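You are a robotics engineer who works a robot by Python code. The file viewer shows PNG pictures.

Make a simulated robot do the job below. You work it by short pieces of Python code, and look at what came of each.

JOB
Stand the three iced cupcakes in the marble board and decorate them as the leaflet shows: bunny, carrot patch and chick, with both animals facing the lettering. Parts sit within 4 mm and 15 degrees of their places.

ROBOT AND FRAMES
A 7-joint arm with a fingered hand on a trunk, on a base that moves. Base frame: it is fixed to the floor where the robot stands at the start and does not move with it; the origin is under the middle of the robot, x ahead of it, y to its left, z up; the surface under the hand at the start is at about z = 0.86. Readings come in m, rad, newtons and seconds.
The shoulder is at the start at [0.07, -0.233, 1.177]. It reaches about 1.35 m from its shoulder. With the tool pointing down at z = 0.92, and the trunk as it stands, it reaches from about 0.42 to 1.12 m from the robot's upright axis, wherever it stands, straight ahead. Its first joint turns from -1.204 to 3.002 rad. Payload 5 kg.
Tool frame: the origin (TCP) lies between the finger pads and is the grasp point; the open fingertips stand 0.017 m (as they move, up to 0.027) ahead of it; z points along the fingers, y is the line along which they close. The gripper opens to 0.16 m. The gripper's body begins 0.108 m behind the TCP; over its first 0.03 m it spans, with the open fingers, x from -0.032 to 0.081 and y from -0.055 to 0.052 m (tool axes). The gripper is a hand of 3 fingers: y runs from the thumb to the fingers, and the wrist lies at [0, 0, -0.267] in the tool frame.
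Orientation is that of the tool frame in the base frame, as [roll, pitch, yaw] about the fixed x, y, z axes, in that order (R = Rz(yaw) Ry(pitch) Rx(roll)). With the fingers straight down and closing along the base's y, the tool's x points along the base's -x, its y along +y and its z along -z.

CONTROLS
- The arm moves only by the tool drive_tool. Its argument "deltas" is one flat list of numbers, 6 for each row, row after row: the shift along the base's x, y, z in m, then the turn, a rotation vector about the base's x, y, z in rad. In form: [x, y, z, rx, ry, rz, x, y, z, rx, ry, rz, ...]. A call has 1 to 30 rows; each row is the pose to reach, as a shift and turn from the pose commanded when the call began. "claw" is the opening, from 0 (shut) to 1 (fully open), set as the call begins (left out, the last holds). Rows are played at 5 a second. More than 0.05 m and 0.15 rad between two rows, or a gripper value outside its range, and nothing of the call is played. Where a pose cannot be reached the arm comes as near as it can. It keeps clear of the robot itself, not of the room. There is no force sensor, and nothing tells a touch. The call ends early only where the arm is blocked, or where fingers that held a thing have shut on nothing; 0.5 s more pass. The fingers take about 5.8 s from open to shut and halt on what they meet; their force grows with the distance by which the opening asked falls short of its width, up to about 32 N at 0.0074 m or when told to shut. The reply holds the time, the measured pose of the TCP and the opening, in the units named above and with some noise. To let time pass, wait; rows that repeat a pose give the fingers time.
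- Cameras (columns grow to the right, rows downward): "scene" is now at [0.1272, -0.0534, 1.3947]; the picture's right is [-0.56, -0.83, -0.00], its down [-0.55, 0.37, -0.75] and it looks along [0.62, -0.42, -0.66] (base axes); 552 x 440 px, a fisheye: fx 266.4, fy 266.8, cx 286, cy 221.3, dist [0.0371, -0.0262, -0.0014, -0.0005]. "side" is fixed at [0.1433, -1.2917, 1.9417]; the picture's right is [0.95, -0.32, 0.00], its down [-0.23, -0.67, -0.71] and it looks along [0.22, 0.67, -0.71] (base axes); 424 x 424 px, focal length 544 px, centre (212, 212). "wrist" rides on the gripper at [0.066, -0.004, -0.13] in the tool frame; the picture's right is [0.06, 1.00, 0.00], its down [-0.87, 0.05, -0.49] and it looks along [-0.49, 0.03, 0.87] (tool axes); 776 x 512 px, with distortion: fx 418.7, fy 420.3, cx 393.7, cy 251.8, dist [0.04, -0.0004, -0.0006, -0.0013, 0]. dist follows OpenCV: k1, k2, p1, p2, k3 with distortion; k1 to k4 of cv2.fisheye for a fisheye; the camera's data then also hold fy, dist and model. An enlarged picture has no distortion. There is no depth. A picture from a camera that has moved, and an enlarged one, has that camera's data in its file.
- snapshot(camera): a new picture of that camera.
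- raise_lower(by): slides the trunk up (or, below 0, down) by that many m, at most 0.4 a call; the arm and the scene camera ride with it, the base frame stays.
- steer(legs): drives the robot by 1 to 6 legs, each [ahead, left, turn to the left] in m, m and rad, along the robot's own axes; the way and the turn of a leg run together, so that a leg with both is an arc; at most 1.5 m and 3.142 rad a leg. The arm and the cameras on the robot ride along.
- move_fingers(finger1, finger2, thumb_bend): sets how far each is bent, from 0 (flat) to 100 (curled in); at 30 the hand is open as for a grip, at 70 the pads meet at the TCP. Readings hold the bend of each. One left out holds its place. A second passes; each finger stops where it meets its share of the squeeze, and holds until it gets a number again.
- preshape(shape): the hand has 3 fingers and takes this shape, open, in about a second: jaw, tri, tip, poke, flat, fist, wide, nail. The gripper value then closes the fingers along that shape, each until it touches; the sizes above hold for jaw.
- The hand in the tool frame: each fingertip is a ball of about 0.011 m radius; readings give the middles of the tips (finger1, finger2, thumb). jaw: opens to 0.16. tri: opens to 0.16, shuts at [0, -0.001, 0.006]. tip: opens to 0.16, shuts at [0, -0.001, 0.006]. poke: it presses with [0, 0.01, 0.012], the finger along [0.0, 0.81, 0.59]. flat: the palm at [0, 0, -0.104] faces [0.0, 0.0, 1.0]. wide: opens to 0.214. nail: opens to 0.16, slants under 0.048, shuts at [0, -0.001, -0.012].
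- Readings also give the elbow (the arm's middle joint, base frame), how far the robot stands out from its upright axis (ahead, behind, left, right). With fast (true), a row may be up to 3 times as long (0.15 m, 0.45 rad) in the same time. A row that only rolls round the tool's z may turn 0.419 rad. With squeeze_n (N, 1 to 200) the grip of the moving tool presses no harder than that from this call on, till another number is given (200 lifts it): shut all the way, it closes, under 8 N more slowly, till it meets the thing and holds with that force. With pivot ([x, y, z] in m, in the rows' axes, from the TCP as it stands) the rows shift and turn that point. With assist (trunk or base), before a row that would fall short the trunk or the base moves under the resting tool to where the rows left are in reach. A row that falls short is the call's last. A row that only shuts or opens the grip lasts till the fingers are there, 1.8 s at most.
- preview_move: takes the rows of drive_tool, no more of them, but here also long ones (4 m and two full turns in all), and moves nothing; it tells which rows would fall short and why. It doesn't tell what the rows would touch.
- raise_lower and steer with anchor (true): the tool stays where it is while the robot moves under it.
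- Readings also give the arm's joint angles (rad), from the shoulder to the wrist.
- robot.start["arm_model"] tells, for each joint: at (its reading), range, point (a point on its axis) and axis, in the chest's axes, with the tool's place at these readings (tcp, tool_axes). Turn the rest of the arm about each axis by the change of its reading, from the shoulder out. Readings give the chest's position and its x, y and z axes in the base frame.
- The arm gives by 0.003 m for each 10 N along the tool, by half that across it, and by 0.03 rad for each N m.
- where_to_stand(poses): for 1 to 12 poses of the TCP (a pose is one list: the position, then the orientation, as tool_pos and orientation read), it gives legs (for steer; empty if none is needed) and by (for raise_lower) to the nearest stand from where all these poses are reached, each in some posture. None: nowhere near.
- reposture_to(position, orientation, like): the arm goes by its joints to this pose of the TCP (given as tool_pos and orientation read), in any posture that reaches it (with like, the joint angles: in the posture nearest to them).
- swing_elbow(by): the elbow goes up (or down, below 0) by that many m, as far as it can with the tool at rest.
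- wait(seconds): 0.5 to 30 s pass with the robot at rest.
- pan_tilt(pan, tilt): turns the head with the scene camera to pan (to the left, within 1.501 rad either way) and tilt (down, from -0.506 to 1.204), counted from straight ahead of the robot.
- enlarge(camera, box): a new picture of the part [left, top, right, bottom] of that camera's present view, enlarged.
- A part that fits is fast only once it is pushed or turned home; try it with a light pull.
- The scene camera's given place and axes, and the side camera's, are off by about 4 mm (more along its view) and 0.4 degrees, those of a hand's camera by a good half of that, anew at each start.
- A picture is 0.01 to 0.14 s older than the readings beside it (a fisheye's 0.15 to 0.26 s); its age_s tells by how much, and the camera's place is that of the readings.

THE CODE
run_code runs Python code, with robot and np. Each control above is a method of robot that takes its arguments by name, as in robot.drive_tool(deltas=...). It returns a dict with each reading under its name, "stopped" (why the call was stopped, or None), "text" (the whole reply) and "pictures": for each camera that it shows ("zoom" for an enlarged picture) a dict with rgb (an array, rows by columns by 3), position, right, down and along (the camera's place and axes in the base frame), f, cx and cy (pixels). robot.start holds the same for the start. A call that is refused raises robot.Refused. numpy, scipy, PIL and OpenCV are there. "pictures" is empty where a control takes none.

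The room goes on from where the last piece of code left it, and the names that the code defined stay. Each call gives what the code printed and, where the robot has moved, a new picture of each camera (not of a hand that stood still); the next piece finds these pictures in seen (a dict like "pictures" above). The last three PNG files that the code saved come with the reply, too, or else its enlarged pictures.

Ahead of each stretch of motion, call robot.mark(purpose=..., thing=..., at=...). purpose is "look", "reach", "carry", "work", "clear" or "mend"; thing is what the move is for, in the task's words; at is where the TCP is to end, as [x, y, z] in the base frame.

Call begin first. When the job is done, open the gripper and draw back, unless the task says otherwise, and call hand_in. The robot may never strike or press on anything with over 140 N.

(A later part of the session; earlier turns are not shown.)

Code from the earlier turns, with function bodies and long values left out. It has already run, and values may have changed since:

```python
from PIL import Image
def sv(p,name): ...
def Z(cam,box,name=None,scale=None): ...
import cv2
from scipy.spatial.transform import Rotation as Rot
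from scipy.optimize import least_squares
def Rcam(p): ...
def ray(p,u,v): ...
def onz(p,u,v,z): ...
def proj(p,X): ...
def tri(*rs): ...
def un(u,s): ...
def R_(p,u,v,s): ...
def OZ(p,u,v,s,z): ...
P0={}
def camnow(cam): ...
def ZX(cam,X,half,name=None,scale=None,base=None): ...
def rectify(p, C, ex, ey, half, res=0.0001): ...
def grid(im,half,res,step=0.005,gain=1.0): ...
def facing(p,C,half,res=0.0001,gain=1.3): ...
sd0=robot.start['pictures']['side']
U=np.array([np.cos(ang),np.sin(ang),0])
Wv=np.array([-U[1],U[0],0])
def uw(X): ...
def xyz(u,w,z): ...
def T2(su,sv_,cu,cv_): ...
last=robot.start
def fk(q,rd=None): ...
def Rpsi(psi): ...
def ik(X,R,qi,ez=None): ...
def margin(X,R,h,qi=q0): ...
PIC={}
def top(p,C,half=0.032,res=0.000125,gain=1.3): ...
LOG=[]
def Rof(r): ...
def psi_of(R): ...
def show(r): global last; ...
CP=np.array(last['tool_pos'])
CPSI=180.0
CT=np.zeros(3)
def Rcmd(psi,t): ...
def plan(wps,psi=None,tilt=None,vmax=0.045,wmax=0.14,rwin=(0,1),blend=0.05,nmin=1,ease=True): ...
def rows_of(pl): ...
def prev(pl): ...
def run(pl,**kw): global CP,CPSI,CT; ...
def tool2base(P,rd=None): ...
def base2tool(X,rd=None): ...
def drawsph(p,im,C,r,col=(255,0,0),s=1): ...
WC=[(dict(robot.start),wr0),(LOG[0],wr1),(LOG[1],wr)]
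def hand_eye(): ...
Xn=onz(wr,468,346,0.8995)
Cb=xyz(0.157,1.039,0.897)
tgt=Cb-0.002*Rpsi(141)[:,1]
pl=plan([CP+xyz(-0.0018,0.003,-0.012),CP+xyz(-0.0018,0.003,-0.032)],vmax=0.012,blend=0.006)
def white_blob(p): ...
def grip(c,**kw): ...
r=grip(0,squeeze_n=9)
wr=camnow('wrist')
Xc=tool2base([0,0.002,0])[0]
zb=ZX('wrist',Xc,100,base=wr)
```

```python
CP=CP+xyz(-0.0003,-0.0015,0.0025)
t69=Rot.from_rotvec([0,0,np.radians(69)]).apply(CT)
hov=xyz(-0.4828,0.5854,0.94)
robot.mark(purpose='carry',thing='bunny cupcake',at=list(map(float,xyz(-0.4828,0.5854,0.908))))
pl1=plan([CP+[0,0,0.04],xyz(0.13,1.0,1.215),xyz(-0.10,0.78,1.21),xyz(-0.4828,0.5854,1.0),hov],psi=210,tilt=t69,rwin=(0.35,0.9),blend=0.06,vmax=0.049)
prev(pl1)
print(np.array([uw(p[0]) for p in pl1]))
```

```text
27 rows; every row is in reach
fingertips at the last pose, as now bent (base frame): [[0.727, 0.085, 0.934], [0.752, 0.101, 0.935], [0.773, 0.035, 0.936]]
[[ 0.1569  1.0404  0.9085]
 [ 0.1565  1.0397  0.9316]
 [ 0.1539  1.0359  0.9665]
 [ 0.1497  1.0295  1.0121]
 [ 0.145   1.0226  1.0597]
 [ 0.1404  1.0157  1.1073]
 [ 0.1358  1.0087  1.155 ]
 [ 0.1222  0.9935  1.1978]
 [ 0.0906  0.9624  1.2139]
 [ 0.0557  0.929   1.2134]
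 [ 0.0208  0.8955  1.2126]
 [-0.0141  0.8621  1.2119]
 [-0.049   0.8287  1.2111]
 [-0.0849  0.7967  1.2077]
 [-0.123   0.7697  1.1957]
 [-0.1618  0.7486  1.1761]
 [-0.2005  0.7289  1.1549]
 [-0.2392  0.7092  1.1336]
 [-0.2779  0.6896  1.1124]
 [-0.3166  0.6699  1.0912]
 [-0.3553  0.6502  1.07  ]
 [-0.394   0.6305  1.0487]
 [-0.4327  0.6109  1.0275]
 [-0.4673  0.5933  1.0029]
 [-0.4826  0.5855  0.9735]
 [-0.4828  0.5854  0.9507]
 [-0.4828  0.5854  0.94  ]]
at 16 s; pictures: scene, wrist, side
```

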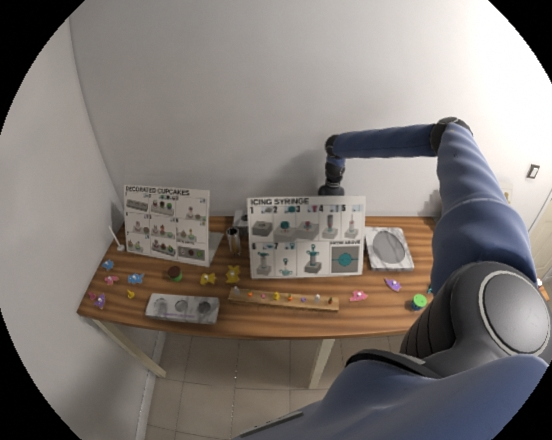

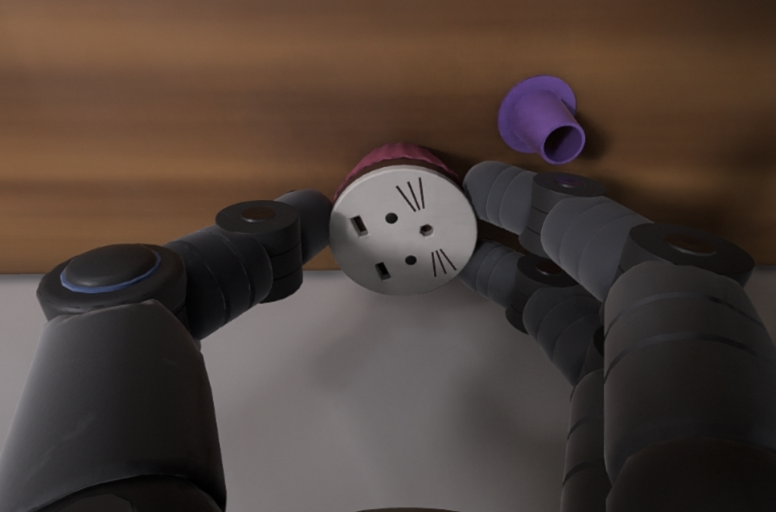

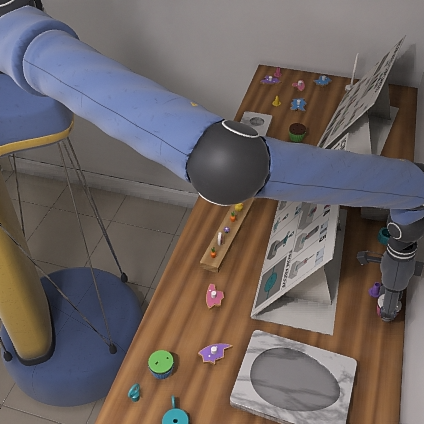

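```python
r=run(pl1)
wr=camnow('wrist');WC.append((LOG[-1],wr));sc=camnow('scene')
Xc=tool2base([0,0.002,0])[0]
zb=Z('wrist',[250,90,560,320]);PIC['w6','bunny']=zb;PIC['w6','full']=wr
a=ZX('scene',P0['pockL']+[0,0,0.025],18,base=sc);b=ZX('side',P0['pockL']+[0,0,0.025],22,base=sd0)
PIC['sc6','h']=a;PIC['sd6','h']=b
Image.fromarray(np.hstack([cv2.resize(a['rgb'],(776,776)),cv2.resize(b['rgb'],(776,776))])).save('a.png')
Image.fromarray(np.hstack([top(zb,Xc,gain=1),zb['rgb'][:512]])).save('b.png')
```

```text
t 22.4 stop None uw [-0.4815  0.5875  0.9408] psi 210.23 z [-0.0846  0.029  -0.996 ] w 0.0437 bend [59.0, 58.0, 60.0]
  tips [[0.0154, 0.033, 0.0053], [-0.015, 0.0347, 0.0055], [0.0001, -0.0333, 0.0052]] q [1.693, 0.206, -2.093, 1.663, -1.005, 0.003, 0.92] elb [-0.1   0.69  1.5 ] chest [0.0087, -0.0032, 1.4571]
  err mm [1.3 2.1 0.8] deg [-0.16  0.03  0.26]
at 22 s; pictures: scene, wrist, side, a.png, b.png
```

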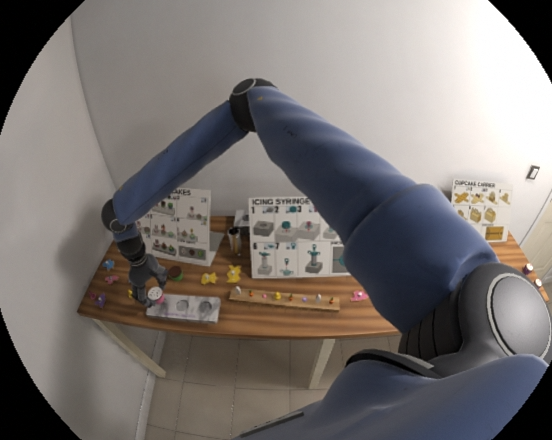

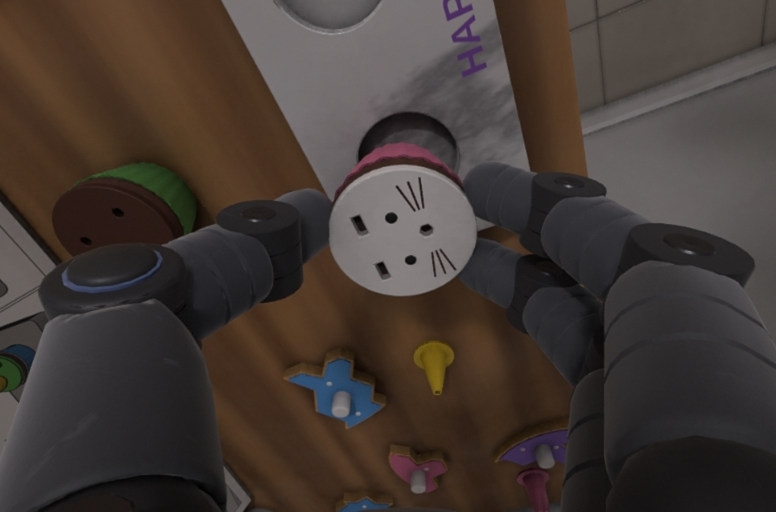

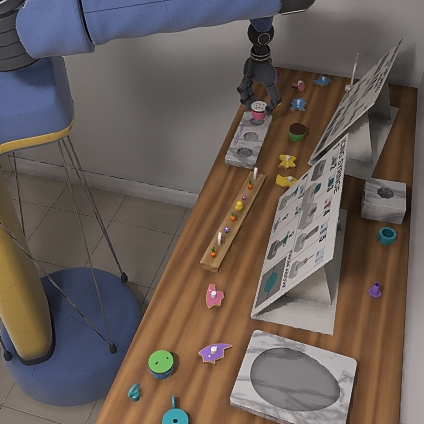

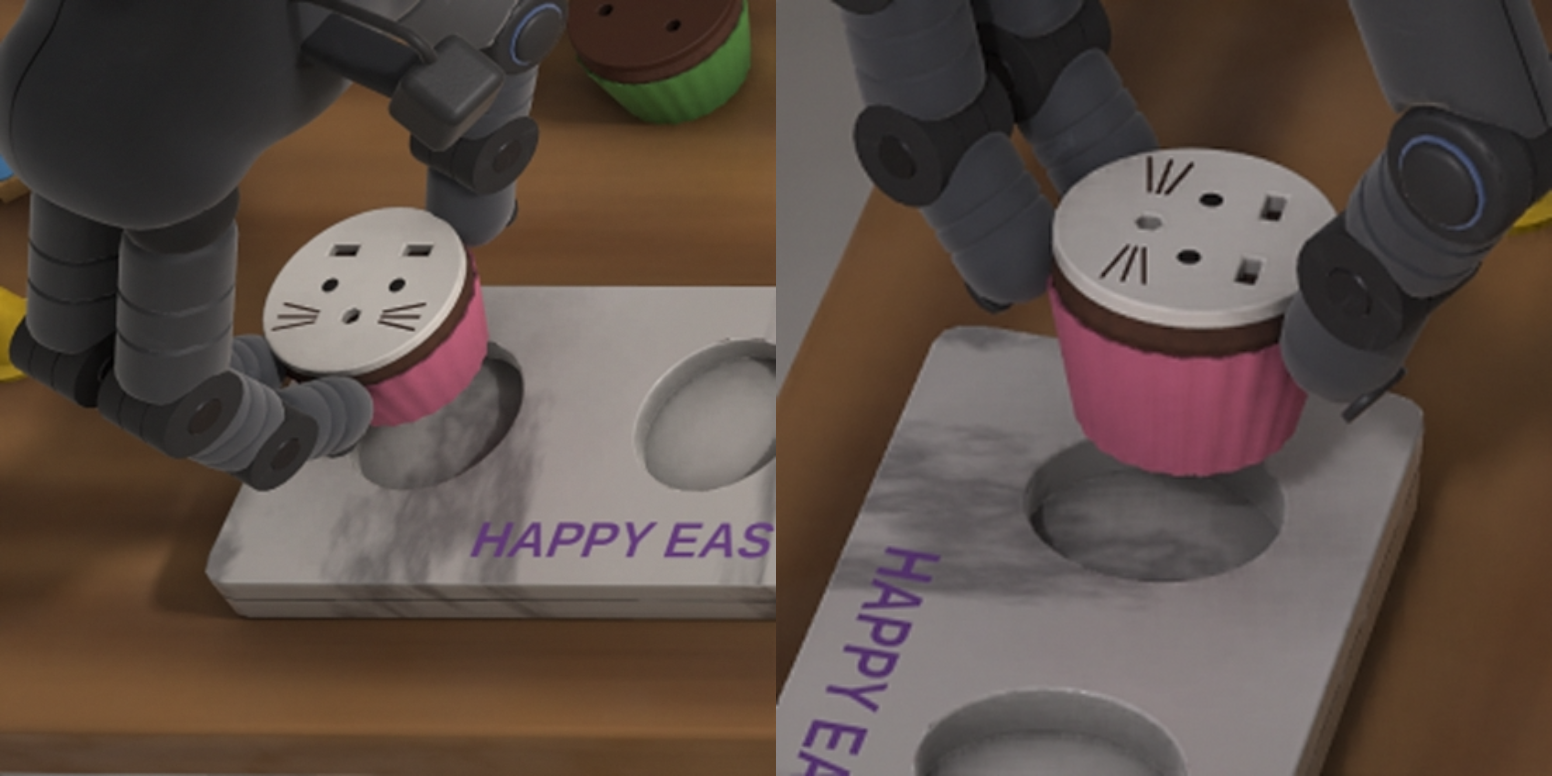

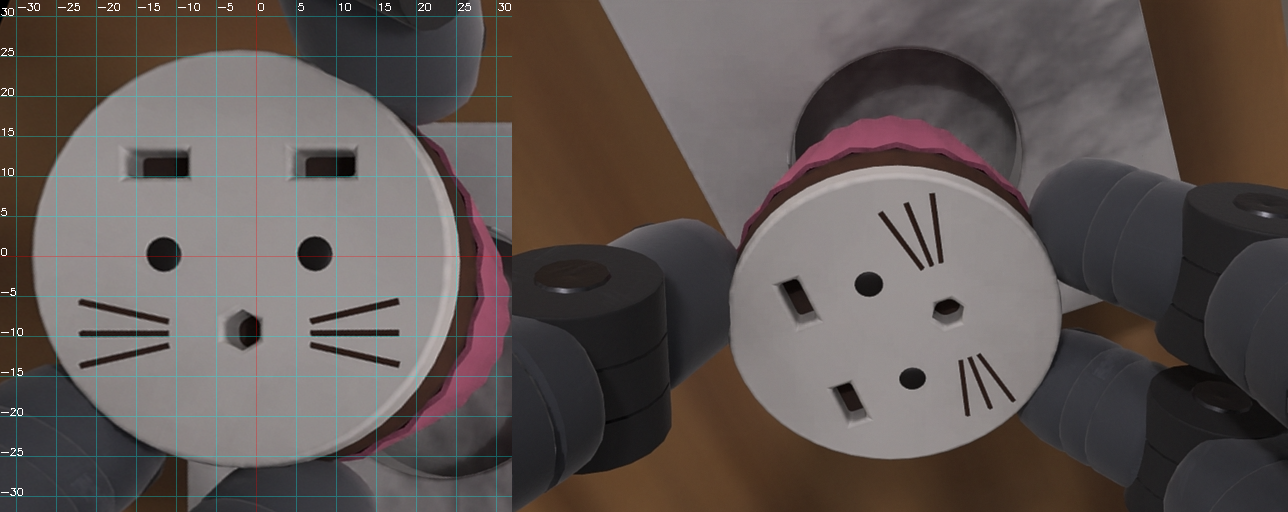

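```python
from scipy.ndimage import map_coordinates, gaussian_filter
def sample(p,X,sig=0.7):
    key='_g%.1f'%sig
    if key not in p: p[key]=gaussian_filter(p['rgb'].astype(np.float32),(sig,sig,0))
    uv=proj(p,X.reshape(-1,3))
    return np.stack([map_coordinates(p[key][...,c],[uv[:,1],uv[:,0]],order=1,mode='nearest') for c in range(3)],-1).reshape(X.shape[:-1]+(3,))
def circfit(p,C,r0,arcs=((0,360),),win=0.003,fixr=False,search=0.005):
    th=np.radians(np.concatenate([np.arange(a,b,3.) for a,b in arcs]));D=np.cos(th)[:,None]*U+np.sin(th)[:,None]*Wv
    C=C.copy()
    if search:
        g=np.arange(-search,search+1e-6,0.0004);A,B=np.meshgrid(g,g);Cs=C+A.reshape(-1,1)*U+B.reshape(-1,1)*Wv
        e=np.linalg.norm(sample(p,Cs[:,None]+D*(r0+0.0005))-sample(p,Cs[:,None]+D*(r0-0.0005)),axis=-1)
        C=Cs[np.sqrt(e).mean(1).argmax()];win=0.0012
    rr=np.arange(-win,win,0.00005)+r0
    S=sample(p,C+D[:,None]*rr[None,:,None]);G=np.linalg.norm(gaussian_filter(S,(0,3,0),order=(0,1,0),mode='nearest'),axis=-1)
    re=rr[G.argmax(1)];pts=np.c_[np.cos(th),np.sin(th)]*re[:,None]
    s=least_squares(lambda x:np.linalg.norm(pts-x[:2],axis=1)-(r0 if fixr else x[2]),[0,0,r0],loss='cauchy',f_scale=0.00015)
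    return C+s.x[0]*U+s.x[1]*Wv,s.x[2],np.median(np.abs(s.fun))
def rayto(p,X):
    d=X-p['position'];return np.array(p['position']),d/np.linalg.norm(d)
POCK={}
for k in ['pockL','pockM','pockR']:
    rs={}
    for c in ['sd0','sc0','sc1']:
        C,rad,e=circfit(PIC[c,k],P0[k],0.0243);rs[c]=rayto(PIC[c,k],C);print(k,c,uw(C),round(rad,5),round(e*1000,2))
    POCK[k]=rs
    print('   tri',uw(tri(rs['sd0'],rs['sc0'])[0]),uw(tri(rs['sd0'],rs['sc1'])[0]))
C,rad,e=circfit(a,P0['pockL'],0.0243,arcs=((-150,40),));print('now scene',uw(C),rad,e)
Xp,e=tri(rayto(a,C),POCK['pockL']['sd0']);print('pocket',uw(Xp),e)
e1=tri(R_(a,330,286,776/552),R_(b,1211.5-776,200,776/424));e2=tri(R_(a,397,285,776/552),R_(b,1188.5-776,257,776/424))
print('cupcake top',uw((e1[0]+e2[0])/2),e1[1],'rel',uw((e1[0]+e2[0])/2-Xp))
C,rad,e=circfit(zb,xyz(-0.4828,0.5854,0.881),0.0243,arcs=((-110,50),));print('wrist pocket',uw(C),rad,e,'cup',uw(Xc)+[-0.0022,0.0002,0])
```

```text
pockL sd0 [-0.4812  0.5854  0.882 ] 0.02415 0.11
pockL sc0 [-0.4843  0.5871  0.882 ] 0.02425 0.21
pockL sc1 [-0.4824  0.5874  0.882 ] 0.02433 0.12
   tri [-0.4825  0.5856  0.8825] [-0.4809  0.586   0.8831]
pockM sd0 [-0.3958  0.5853  0.8826] 0.02417 0.16
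pockM sc0 [-0.3986  0.5869  0.8826] 0.02432 0.17
pockM sc1 [-0.397   0.5873  0.8826] 0.02434 0.11
   tri [-0.3971  0.5856  0.8829] [-0.3958  0.586   0.8835]
pockR sd0 [-0.3106  0.5851  0.8829] 0.02416 0.1
pockR sc0 [-0.3132  0.5869  0.8829] 0.02443 0.17
pockR sc1 [-0.3118  0.5875  0.8829] 0.02435 0.12
   tri [-0.3118  0.5855  0.8833] [-0.3106  0.5859  0.884 ]
now scene [-0.4827  0.5874  0.882 ] 0.0243529823779798 7.210274466113754e-05
pocket [-0.4813  0.586   0.883 ] [np.float64(0.000960321797716986), np.float64(0.0009603217977173157)]
cupcake top [-0.4827  0.5905  0.9443] [np.float64(0.0010400544970269729), np.float64(0.0010400544970270466)] rel [-0.0014  0.0045  0.0613]
wrist pocket [-0.4831  0.5809  0.881 ] 0.02362700915086927 7.597934058545253e-05 cup [-0.4845  0.5859  0.9408]
at 22 s; pictures: none, as the robot has not moved
```

```python
pl=plan([CP+xyz(0.001,-0.0046,-0.014),CP+xyz(0.001,-0.0046,-0.0335)],vmax=0.009,blend=0.006)
r=run(pl)
wr=camnow('wrist');WC.append((LOG[-1],wr));sc=camnow('scene')
def pair(X,name='a.png',hs=18,hd=22,size=700):
    global sc
    sc=camnow('scene');a=ZX('scene',X,hs,base=sc);b=ZX('side',X,hd,base=sd0)
    if name: Image.fromarray(np.hstack([cv2.resize(a['rgb'],(size,size),interpolation=cv2.INTER_CUBIC),cv2.resize(b['rgb'],(size,size),interpolation=cv2.INTER_CUBIC)])).save(name)
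    return a,b
def T(a,b,ua,va,ub,vb,size=700): return tri(R_(a,ua,va,size/552),R_(b,ub-size,vb,size/424))[0]
a,b=pair(P0['pockL']+[0,0,0.02])
```

```text
t 23.9 stop None uw [-0.4821  0.5812  0.9096] psi 210.23 z [-0.0854  0.0272 -0.996 ] w 0.0437 bend [59.0, 58.0, 60.0]
  tips [[0.0149, 0.0323, 0.0057], [-0.015, 0.0347, 0.0055], [0.0001, -0.0333, 0.0052]] q [1.649, 0.195, -2.103, 1.642, -0.988, -0.03, 0.909] elb [-0.1   0.69  1.48] chest [0.0084, -0.0033, 1.4572]
  err mm [-0.3  0.4  3.1] deg [-0.27  0.08  0.27]
at 24 s; pictures: scene, wrist, side, a.png
```

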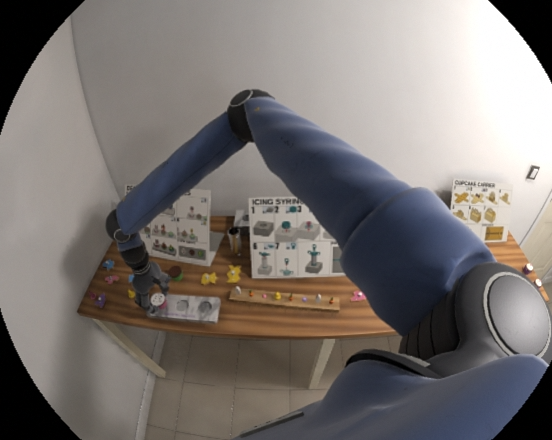

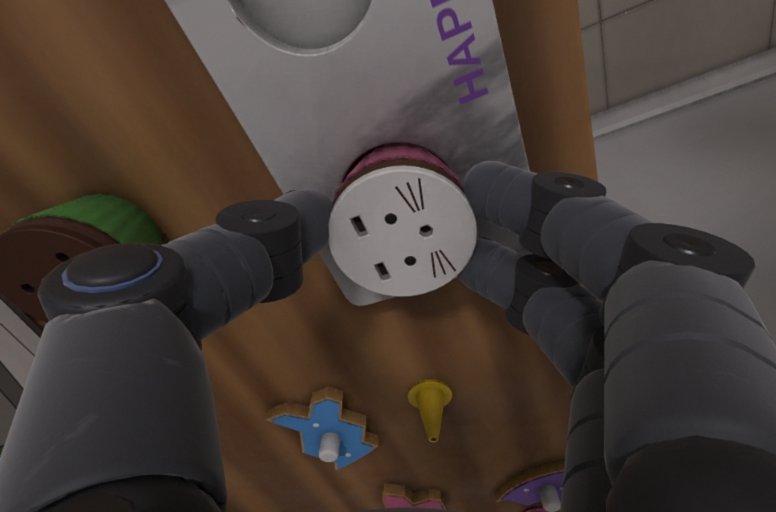

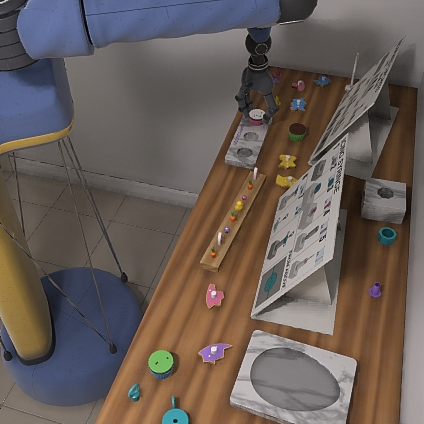

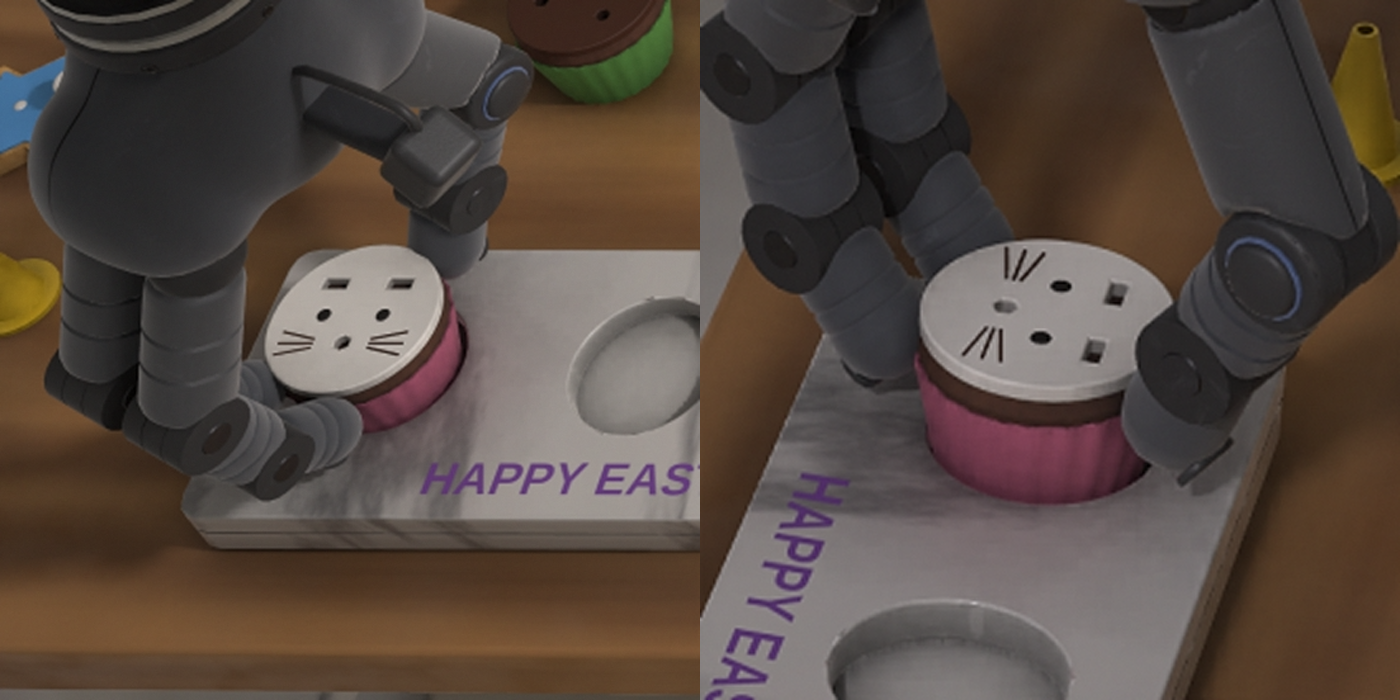

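```python
Xb=(T(a,b,323.5,315,1060.5,286)+T(a,b,383,315,1040.5,338))/2;print(uw(Xb),'rel',uw(Xb-Xp),'top-CP',uw(Xb-CP))
a,b=pair(P0['brown'],hs=12,hd=16)
Ca,ra,_=circfit(a,P0['brown'],0.026,arcs=((40,220),));Cb_,rb,_=circfit(b,P0['brown'],0.026,arcs=((100,270),))
Xbr=tri(rayto(a,Ca),rayto(b,Cb_))[0];print(uw(Xbr),ra,rb)
Image.fromarray(np.hstack([top(a,Ca,gain=2),top(b,Cb_,gain=2)])).save('a.png')
```

```text
[-0.482   0.5858  0.9133] rel [-0.0008 -0.0002  0.0303] top-CP [-0.0002  0.005   0.0068]
[-0.458   0.7234  0.9018] 0.026431565182889107 0.026149972179418578
at 24 s; pictures: a.png
```

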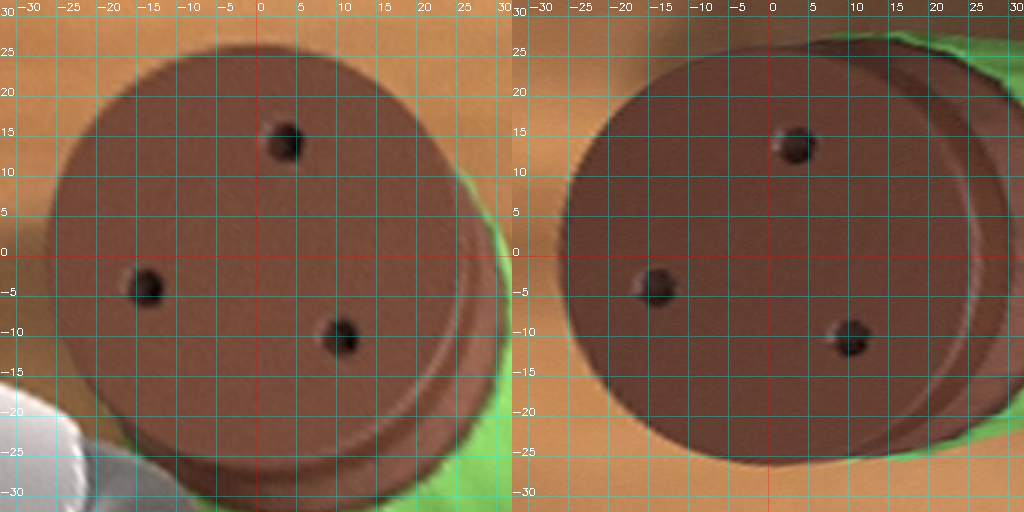

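```python
def mark(p,t,X): robot.mark(purpose=p,thing=t,at=[float(v) for v in X])
OFF=xyz(0.0001,0.0051,0.0043)
tgt=Xbr-OFF
mark('clear','bunny cupcake',CP+[0,0,0.04])
r=grip(0.43)
mark('reach','carrot patch cupcake',tgt)
pl=plan([CP+[0,0,0.05],tgt+[0,0,0.06],tgt+[0,0,0.028]],psi=210,tilt=[0,0,0],rwin=(0.2,0.8),vmax=0.03,blend=0.022)
r=run(pl)
wr=camnow('wrist');WC.append((LOG[-1],wr))
Xc=tool2base([0,0.002,0.028])[0]
zb=ZX('wrist',Xc,100,base=wr);PIC['w7','brown']=zb
Image.fromarray(np.hstack([top(zb,Xc,gain=2),zb['rgb'][:512]])).save('b.png')
a,b=pair(P0['pockL']+[0,0,0.02],hs=12,hd=16)
```

```text
t 25.1 stop None uw [-0.4816  0.5817  0.909 ] psi 210.23 z [-0.0846  0.029  -0.996 ] w 0.0678 bend [53.0, 53.0, 53.0]
  tips [[0.0152, 0.0445, 0.0056], [-0.0146, 0.0452, 0.0065], [-0.0005, -0.0459, 0.005]] q [1.649, 0.195, -2.103, 1.642, -0.988, -0.03, 0.909] elb [-0.1   0.69  1.48] chest [0.0086, -0.0032, 1.4571]
  err mm [0.2 0.9 2.5] deg [-0.16  0.03  0.26]
t 27.8 stop None uw [-0.4594  0.7179  0.9254] psi 210.00 z [-0.0002 -0.0028 -1.    ] w 0.0679 bend [53.0, 53.0, 53.0]
  tips [[0.0152, 0.0445, 0.0056], [-0.0146, 0.0452, 0.0065], [-0.0005, -0.0459, 0.005]] q [1.688, 0.229, -2.171, 1.412, -1.019, 0.195, 0.677] elb [-0.08  0.7   1.5 ] chest [0.0081, -0.0034, 1.4561]
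  err mm [-1.3 -0.4 -0.1] deg [-0.16  0.01 -0.  ]
at 28 s; pictures: scene, wrist, side, b.png, a.png
```

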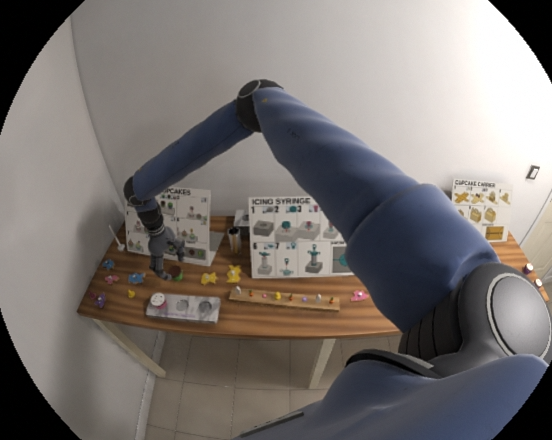

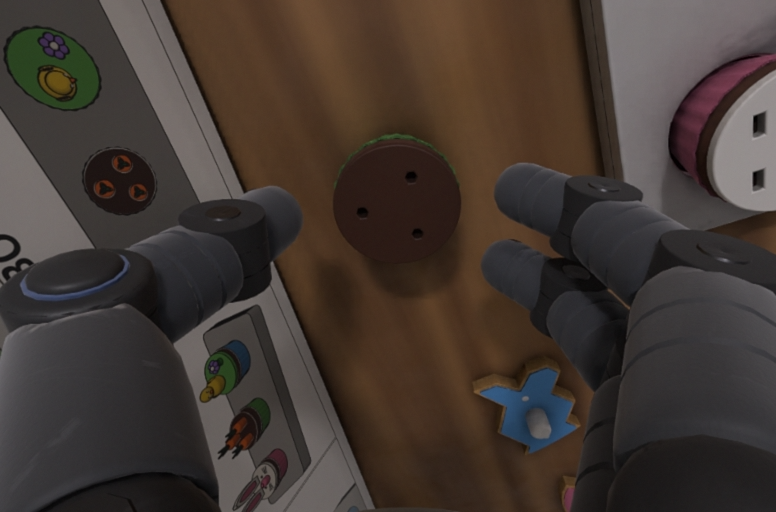

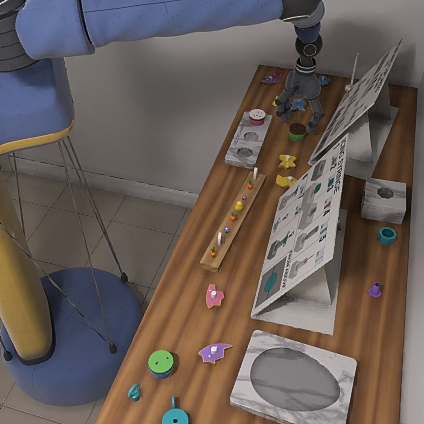

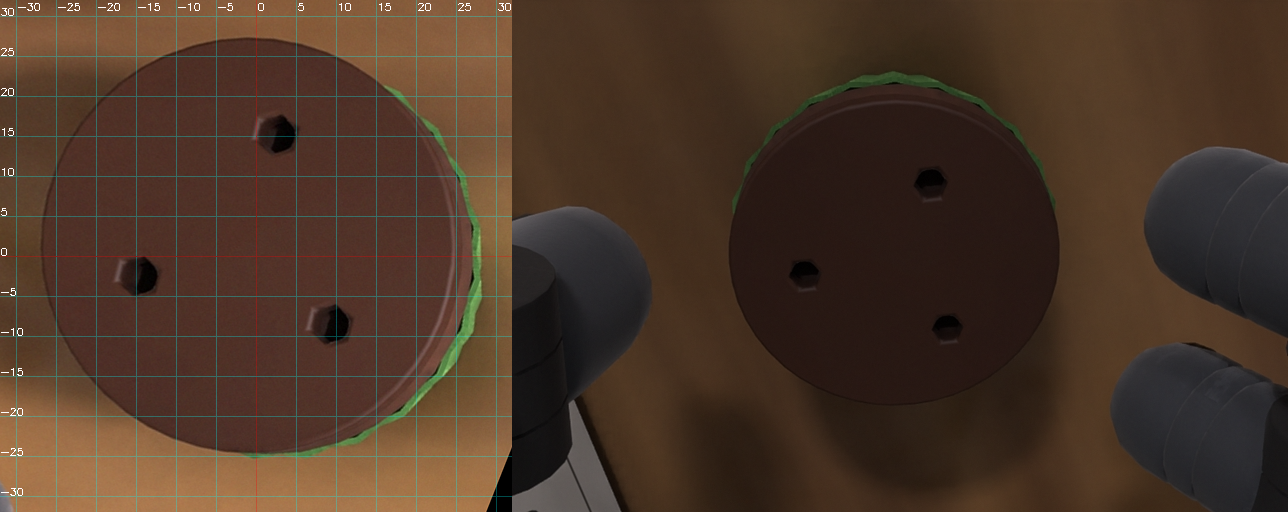

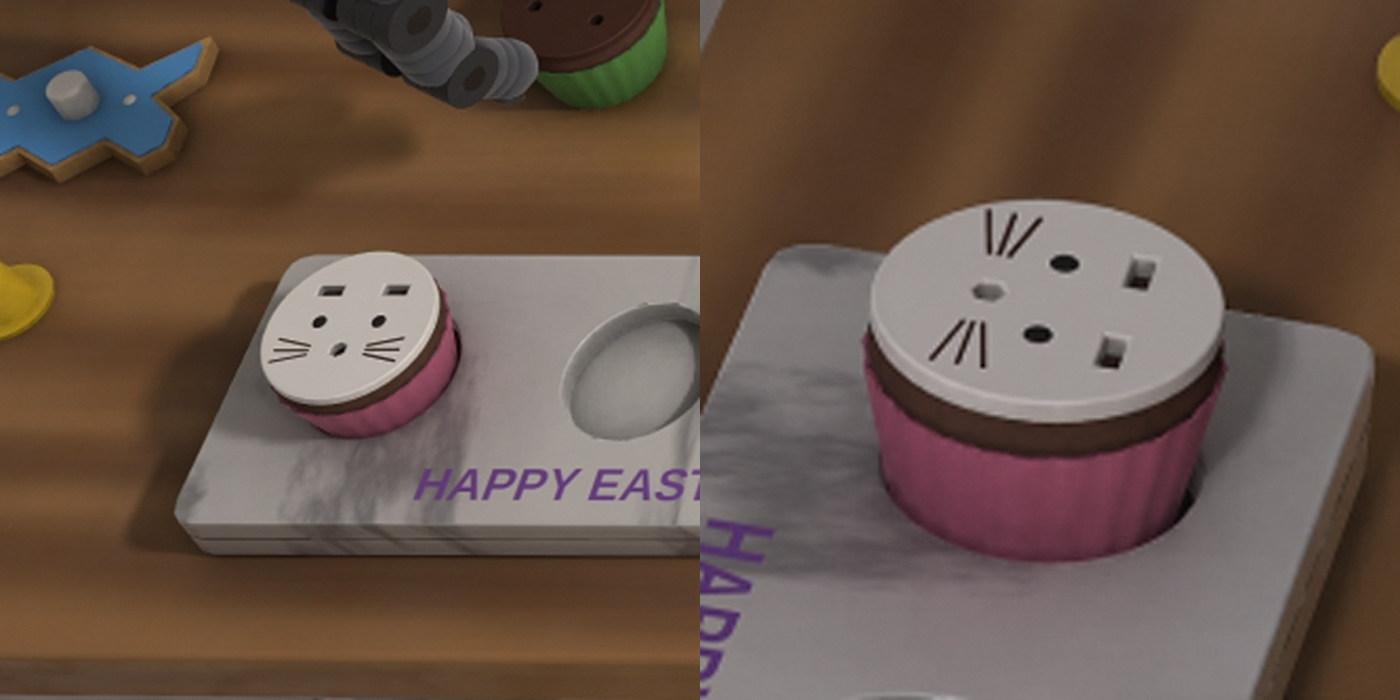

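```python
lf=Z('wrist',[0,20,200,225],'c.png')
r=run(plan([CP+xyz(0.001,0.001,-0.028)],vmax=0.012))
r=grip(0,squeeze_n=9)
wr=camnow('wrist');WC.append((LOG[-1],wr))
if 0.040<r['grip_width']<0.048:
    XpM=Xp+xyz(0.0852,0,0);XpR=Xp+xyz(0.1704,-0.0001,0)
    seat=XpM+[0,0,0.0303]-OFF
    mark('carry','carrot patch cupcake',seat)
    r=run(plan([CP+[0,0,0.065],seat+[0,0,0.055],seat+[0,0,0.025]],psi=224.4,rwin=(0.15,0.8),vmax=0.03,blend=0.025))
    wr=camnow('wrist');WC.append((LOG[-1],wr))
    Xc=tool2base([0,0.002,0])[0]
    zb=Z('wrist',[250,90,560,320]);PIC['w8','brown']=zb
    a,b=pair(XpM+[0,0,0.025],hs=12,hd=18)
    Image.fromarray(np.hstack([top(zb,Xc,gain=2),top(a,CP+OFF,gain=2),top(b,CP+OFF,gain=2)])).save('b.png')
```

```text
t 29.1 stop None uw [-0.4584  0.719   0.8988] psi 210.00 z [ 0.0007 -0.001  -1.    ] w 0.0679 bend [53.0, 53.0, 53.0]
  tips [[0.0152, 0.0445, 0.0056], [-0.0146, 0.0452, 0.0065], [-0.0005, -0.0459, 0.005]] q [1.653, 0.223, -2.178, 1.384, -1.002, 0.176, 0.665] elb [-0.08  0.7   1.48] chest [0.0081, -0.0033, 1.4561]
  err mm [-1.4 -0.3  1.3] deg [-0.06 -0.04 -0.  ]
t 30.5 stop None uw [-0.4586  0.7192  0.8986] psi 210.00 z [-0.0012 -0.0001 -1.    ] w 0.0456 bend [59.0, 58.0, 59.0]
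  tips [[0.0153, 0.0333, 0.0054], [-0.015, 0.0344, 0.006], [0.0, -0.033, 0.0052]] q [1.653, 0.223, -2.178, 1.384, -1.002, 0.176, 0.665] elb [-0.08  0.7   1.48] chest [0.0082, -0.0034, 1.456]
  err mm [-1.5 -0.1  1.1] deg [-0.01  0.07 -0.  ]
t 33.0 stop None uw [-0.3966  0.5826  0.9355] psi 224.38 z [-0.0003 -0.0016 -1.    ] w 0.0453 bend [59.0, 58.0, 59.0]
  tips [[0.0153, 0.0333, 0.0054], [-0.015, 0.0344, 0.006], [0.0, -0.033, 0.0052]] q [1.731, 0.276, -2.159, 1.789, -1.009, 0.038, 0.703] elb [-0.06  0.71  1.52] chest [0.0078, -0.0033, 1.4562]
  err mm [-0.4  1.6  1.5] deg [-0.09  0.02 -0.02]
at 33 s; pictures: scene, wrist, side, c.png, a.png, b.png
```

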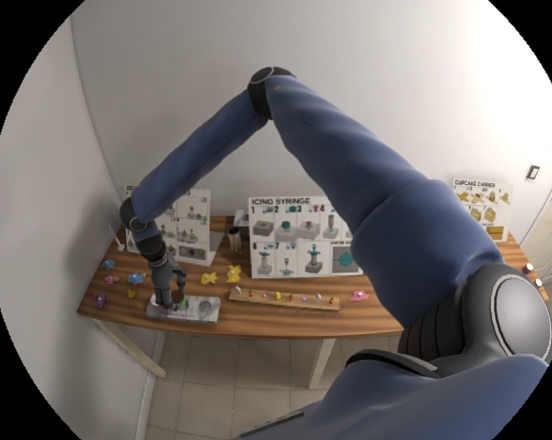

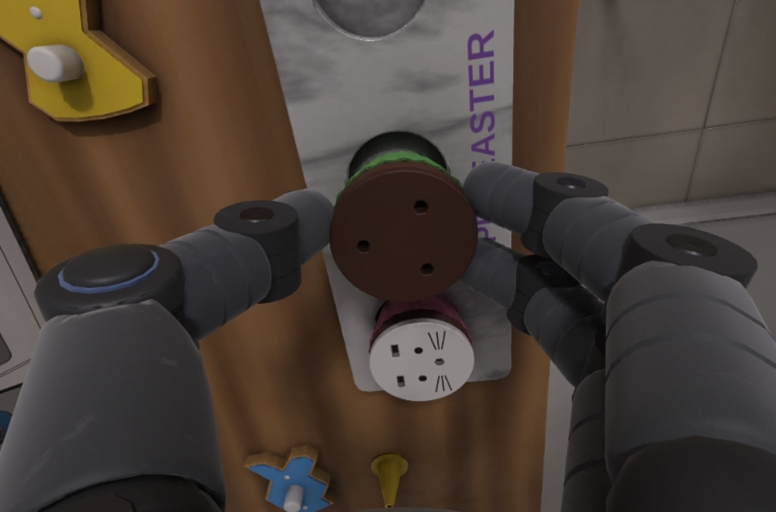

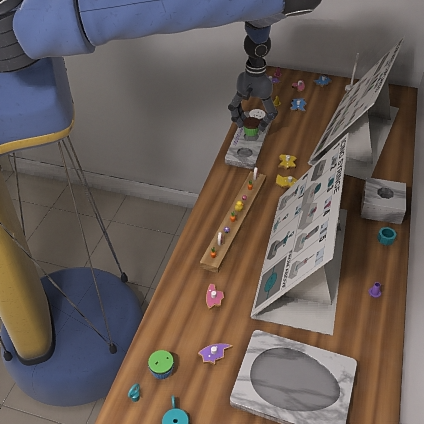

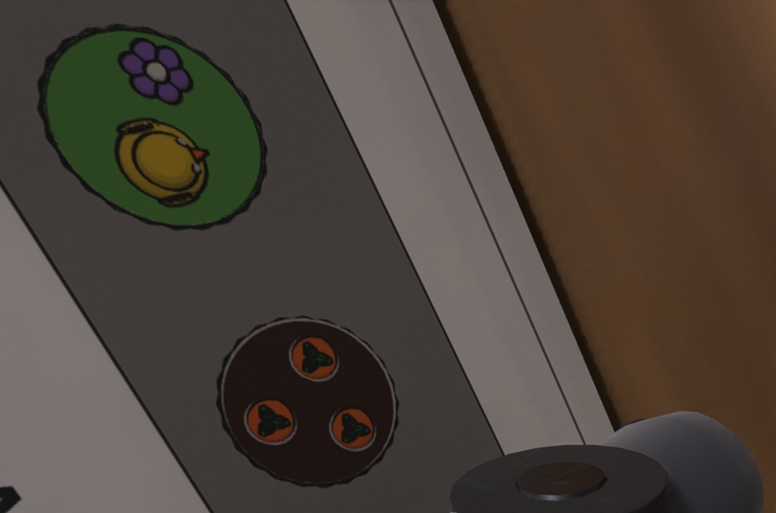

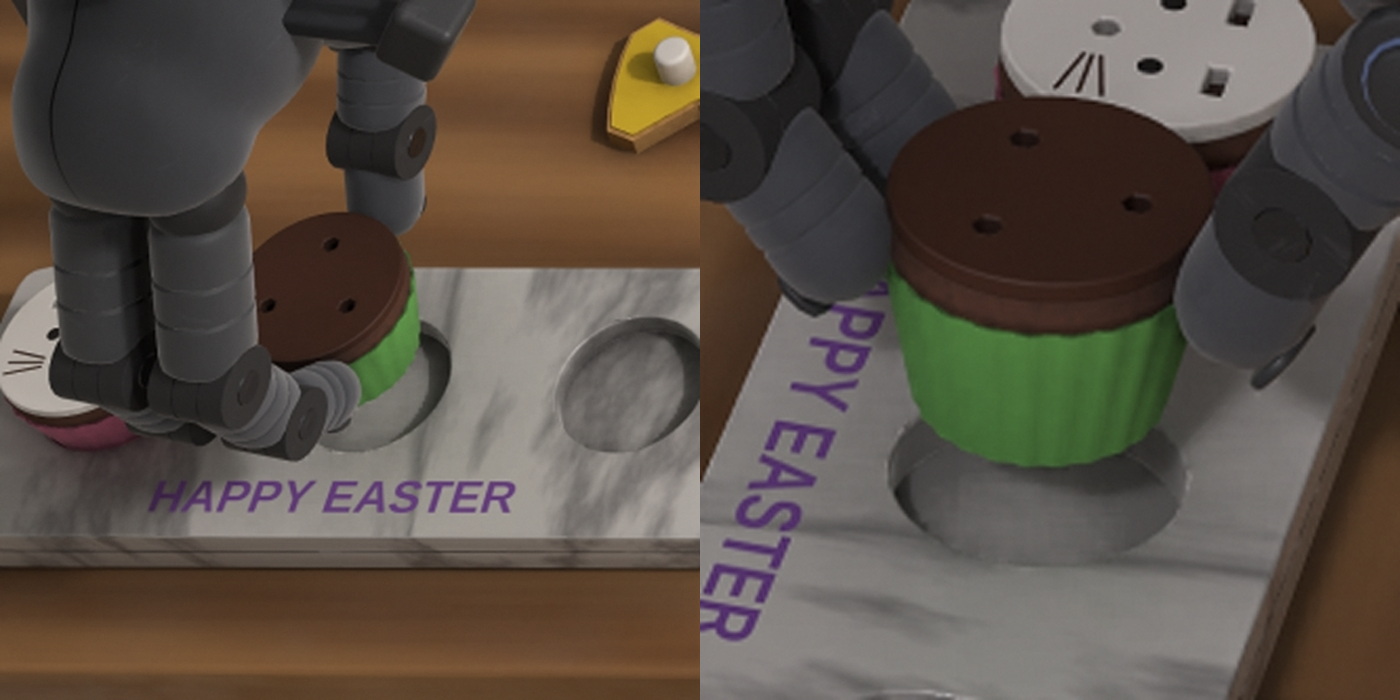

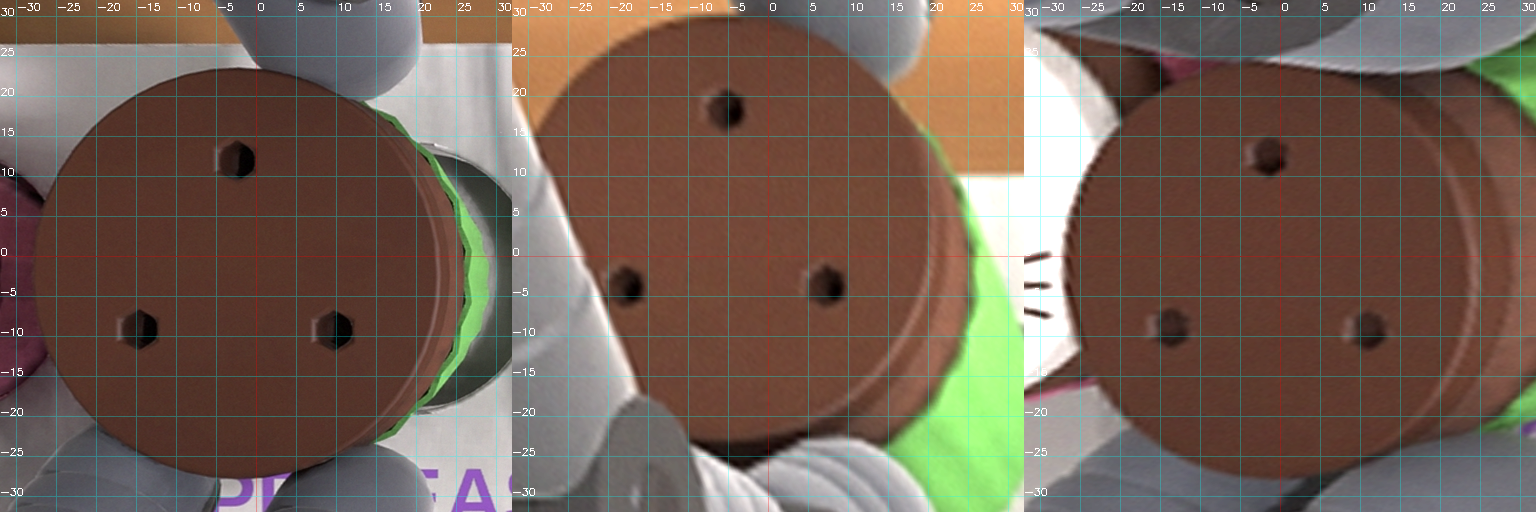

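```python
ZB=0.883
def hit(r_,z): o,d=r_;return o+d*(z-o[2])/d[2]
PK={k:hit(POCK[k]['sd0'],ZB) for k in POCK};print({k:uw(v) for k,v in PK.items()})
def turned(p,Xseen,Xtrue):
    a_=Xseen-p['position'];b_=Xtrue-p['position'];a_/=np.linalg.norm(a_);b_/=np.linalg.norm(b_)
    Rr=Rot.from_rotvec(np.cross(a_,b_));q=dict(p)
    M=Rr.as_matrix()@Rcam(p);q['right'],q['down'],q['along']=M.T
    return q
REF={k:turned(PIC['sc1',k],hit(POCK[k]['sc1'],ZB),PK[k]) for k in POCK}
def feat(im):
    g=np.log(im.astype(np.float32)+10);return gaussian_filter(g,(1,1,0))-gaussian_filter(g,(5,5,0))
def register(p,ref,C,half=0.07,res=0.0004,verbose=True,wlim=(-0.06,0.05)):
    A=rectify(ref,C,U,Wv,half,res);B=rectify(p,C,U,Wv,half,res);FA,FB=feat(A),feat(B);n=A.shape[0];S=22;h=20;out=[]
    for y in range(h+S,n-h-S,14):
        wv=-(y-(n-1)/2)*res
        if not wlim[0]<wv<wlim[1]: continue
        for x in range(h+S,n-h-S,14):
            if A[y-h:y+h,x-h:x+h].max(2).min()==0: continue
            t=FA[y-h:y+h,x-h:x+h];gy,gx=np.gradient(t.mean(2));ev=np.linalg.eigvalsh([[np.mean(gx*gx),np.mean(gx*gy)],[np.mean(gx*gy),np.mean(gy*gy)]])
            if ev[0]<0.12*ev[1] or ev[0]<6e-6: continue
            m=cv2.matchTemplate(FB[y-h-S:y+h+S,x-h-S:x+h+S],t,cv2.TM_CCOEFF_NORMED);j,i=np.unravel_index(m.argmax(),m.shape)
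            if m[j,i]>0.88 and 0<i<2*S and 0<j<2*S:
                di=0.5*(m[j,i-1]-m[j,i+1])/(m[j,i-1]-2*m[j,i]+m[j,i+1]);dj=0.5*(m[j-1,i]-m[j+1,i])/(m[j-1,i]-2*m[j,i]+m[j+1,i])
                out.append([(i+di-S)*res,-(j+dj-S)*res])
    out=np.array(out)
    if len(out)<2: print('register failed');return p
    d=np.median(out,0)
    if verbose: print('  reg n',len(out),'shift',np.round(d*1000,2),'mad',np.round(np.median(np.abs(out-d),0)*1000,2))
    return turned(p,C+d[0]*U+d[1]*Wv,C)
a=register(a,REF['pockM'],PK['pockM'])
Xt=(T(a,b,267,305,1025,137)+T(a,b,347,305.5,987,224)+T(a,b,331,244,1137,203))/3
print('rel',uw(Xt-PK['pockM']),'top-CP',uw(Xt-CP))
```

```text
{'pockL': array([-0.4799,  0.5857,  0.883 ]), 'pockM': array([-0.3952,  0.5854,  0.883 ]), 'pockR': array([-0.3105,  0.5851,  0.883 ])}
  reg n 83 shift [-1.96  1.79] mad [0.05 0.02]
rel [-0.0019 -0.0003  0.0573] top-CP [-0.0009  0.0042  0.0063]
at 33 s; pictures: none, as the robot has not moved
```

```python
r=run(plan([CP+xyz(0.0017,0.0003,-0.010),CP+xyz(0.0017,0.0003,-0.028)],vmax=0.009,blend=0.005))
a,b=pair(PK['pockM']+[0,0,0.02],hs=12,hd=16);a=register(a,REF['pockM'],PK['pockM'])
Ct=PK['pockM']+[0,0,0.0303]
Image.fromarray(np.hstack([top(a,Ct,gain=2),top(b,Ct,gain=2),top(ZX('side',P0['green'],20,base=sd0),P0['green'],gain=1)])).save('b.png')
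```

```text
t 34.7 stop None uw [-0.3951  0.5829  0.9098] psi 224.38 z [-0.0023 -0.0012 -1.    ] w 0.0456 bend [59.0, 58.0, 59.0]
  tips [[0.0151, 0.0323, 0.0054], [-0.015, 0.0344, 0.006], [0.0, -0.033, 0.0052]] q [1.707, 0.267, -2.183, 1.773, -0.979, 0.016, 0.696] elb [-0.06  0.71  1.51] chest [0.0074, -0.0035, 1.4548]
  err mm [-0.6  1.6  3.8] deg [-0.07  0.13 -0.02]
  reg n 36 shift [-0.77  0.19] mad [0.02 0.03]
at 35 s; pictures: scene, wrist, side, a.png, b.png
```

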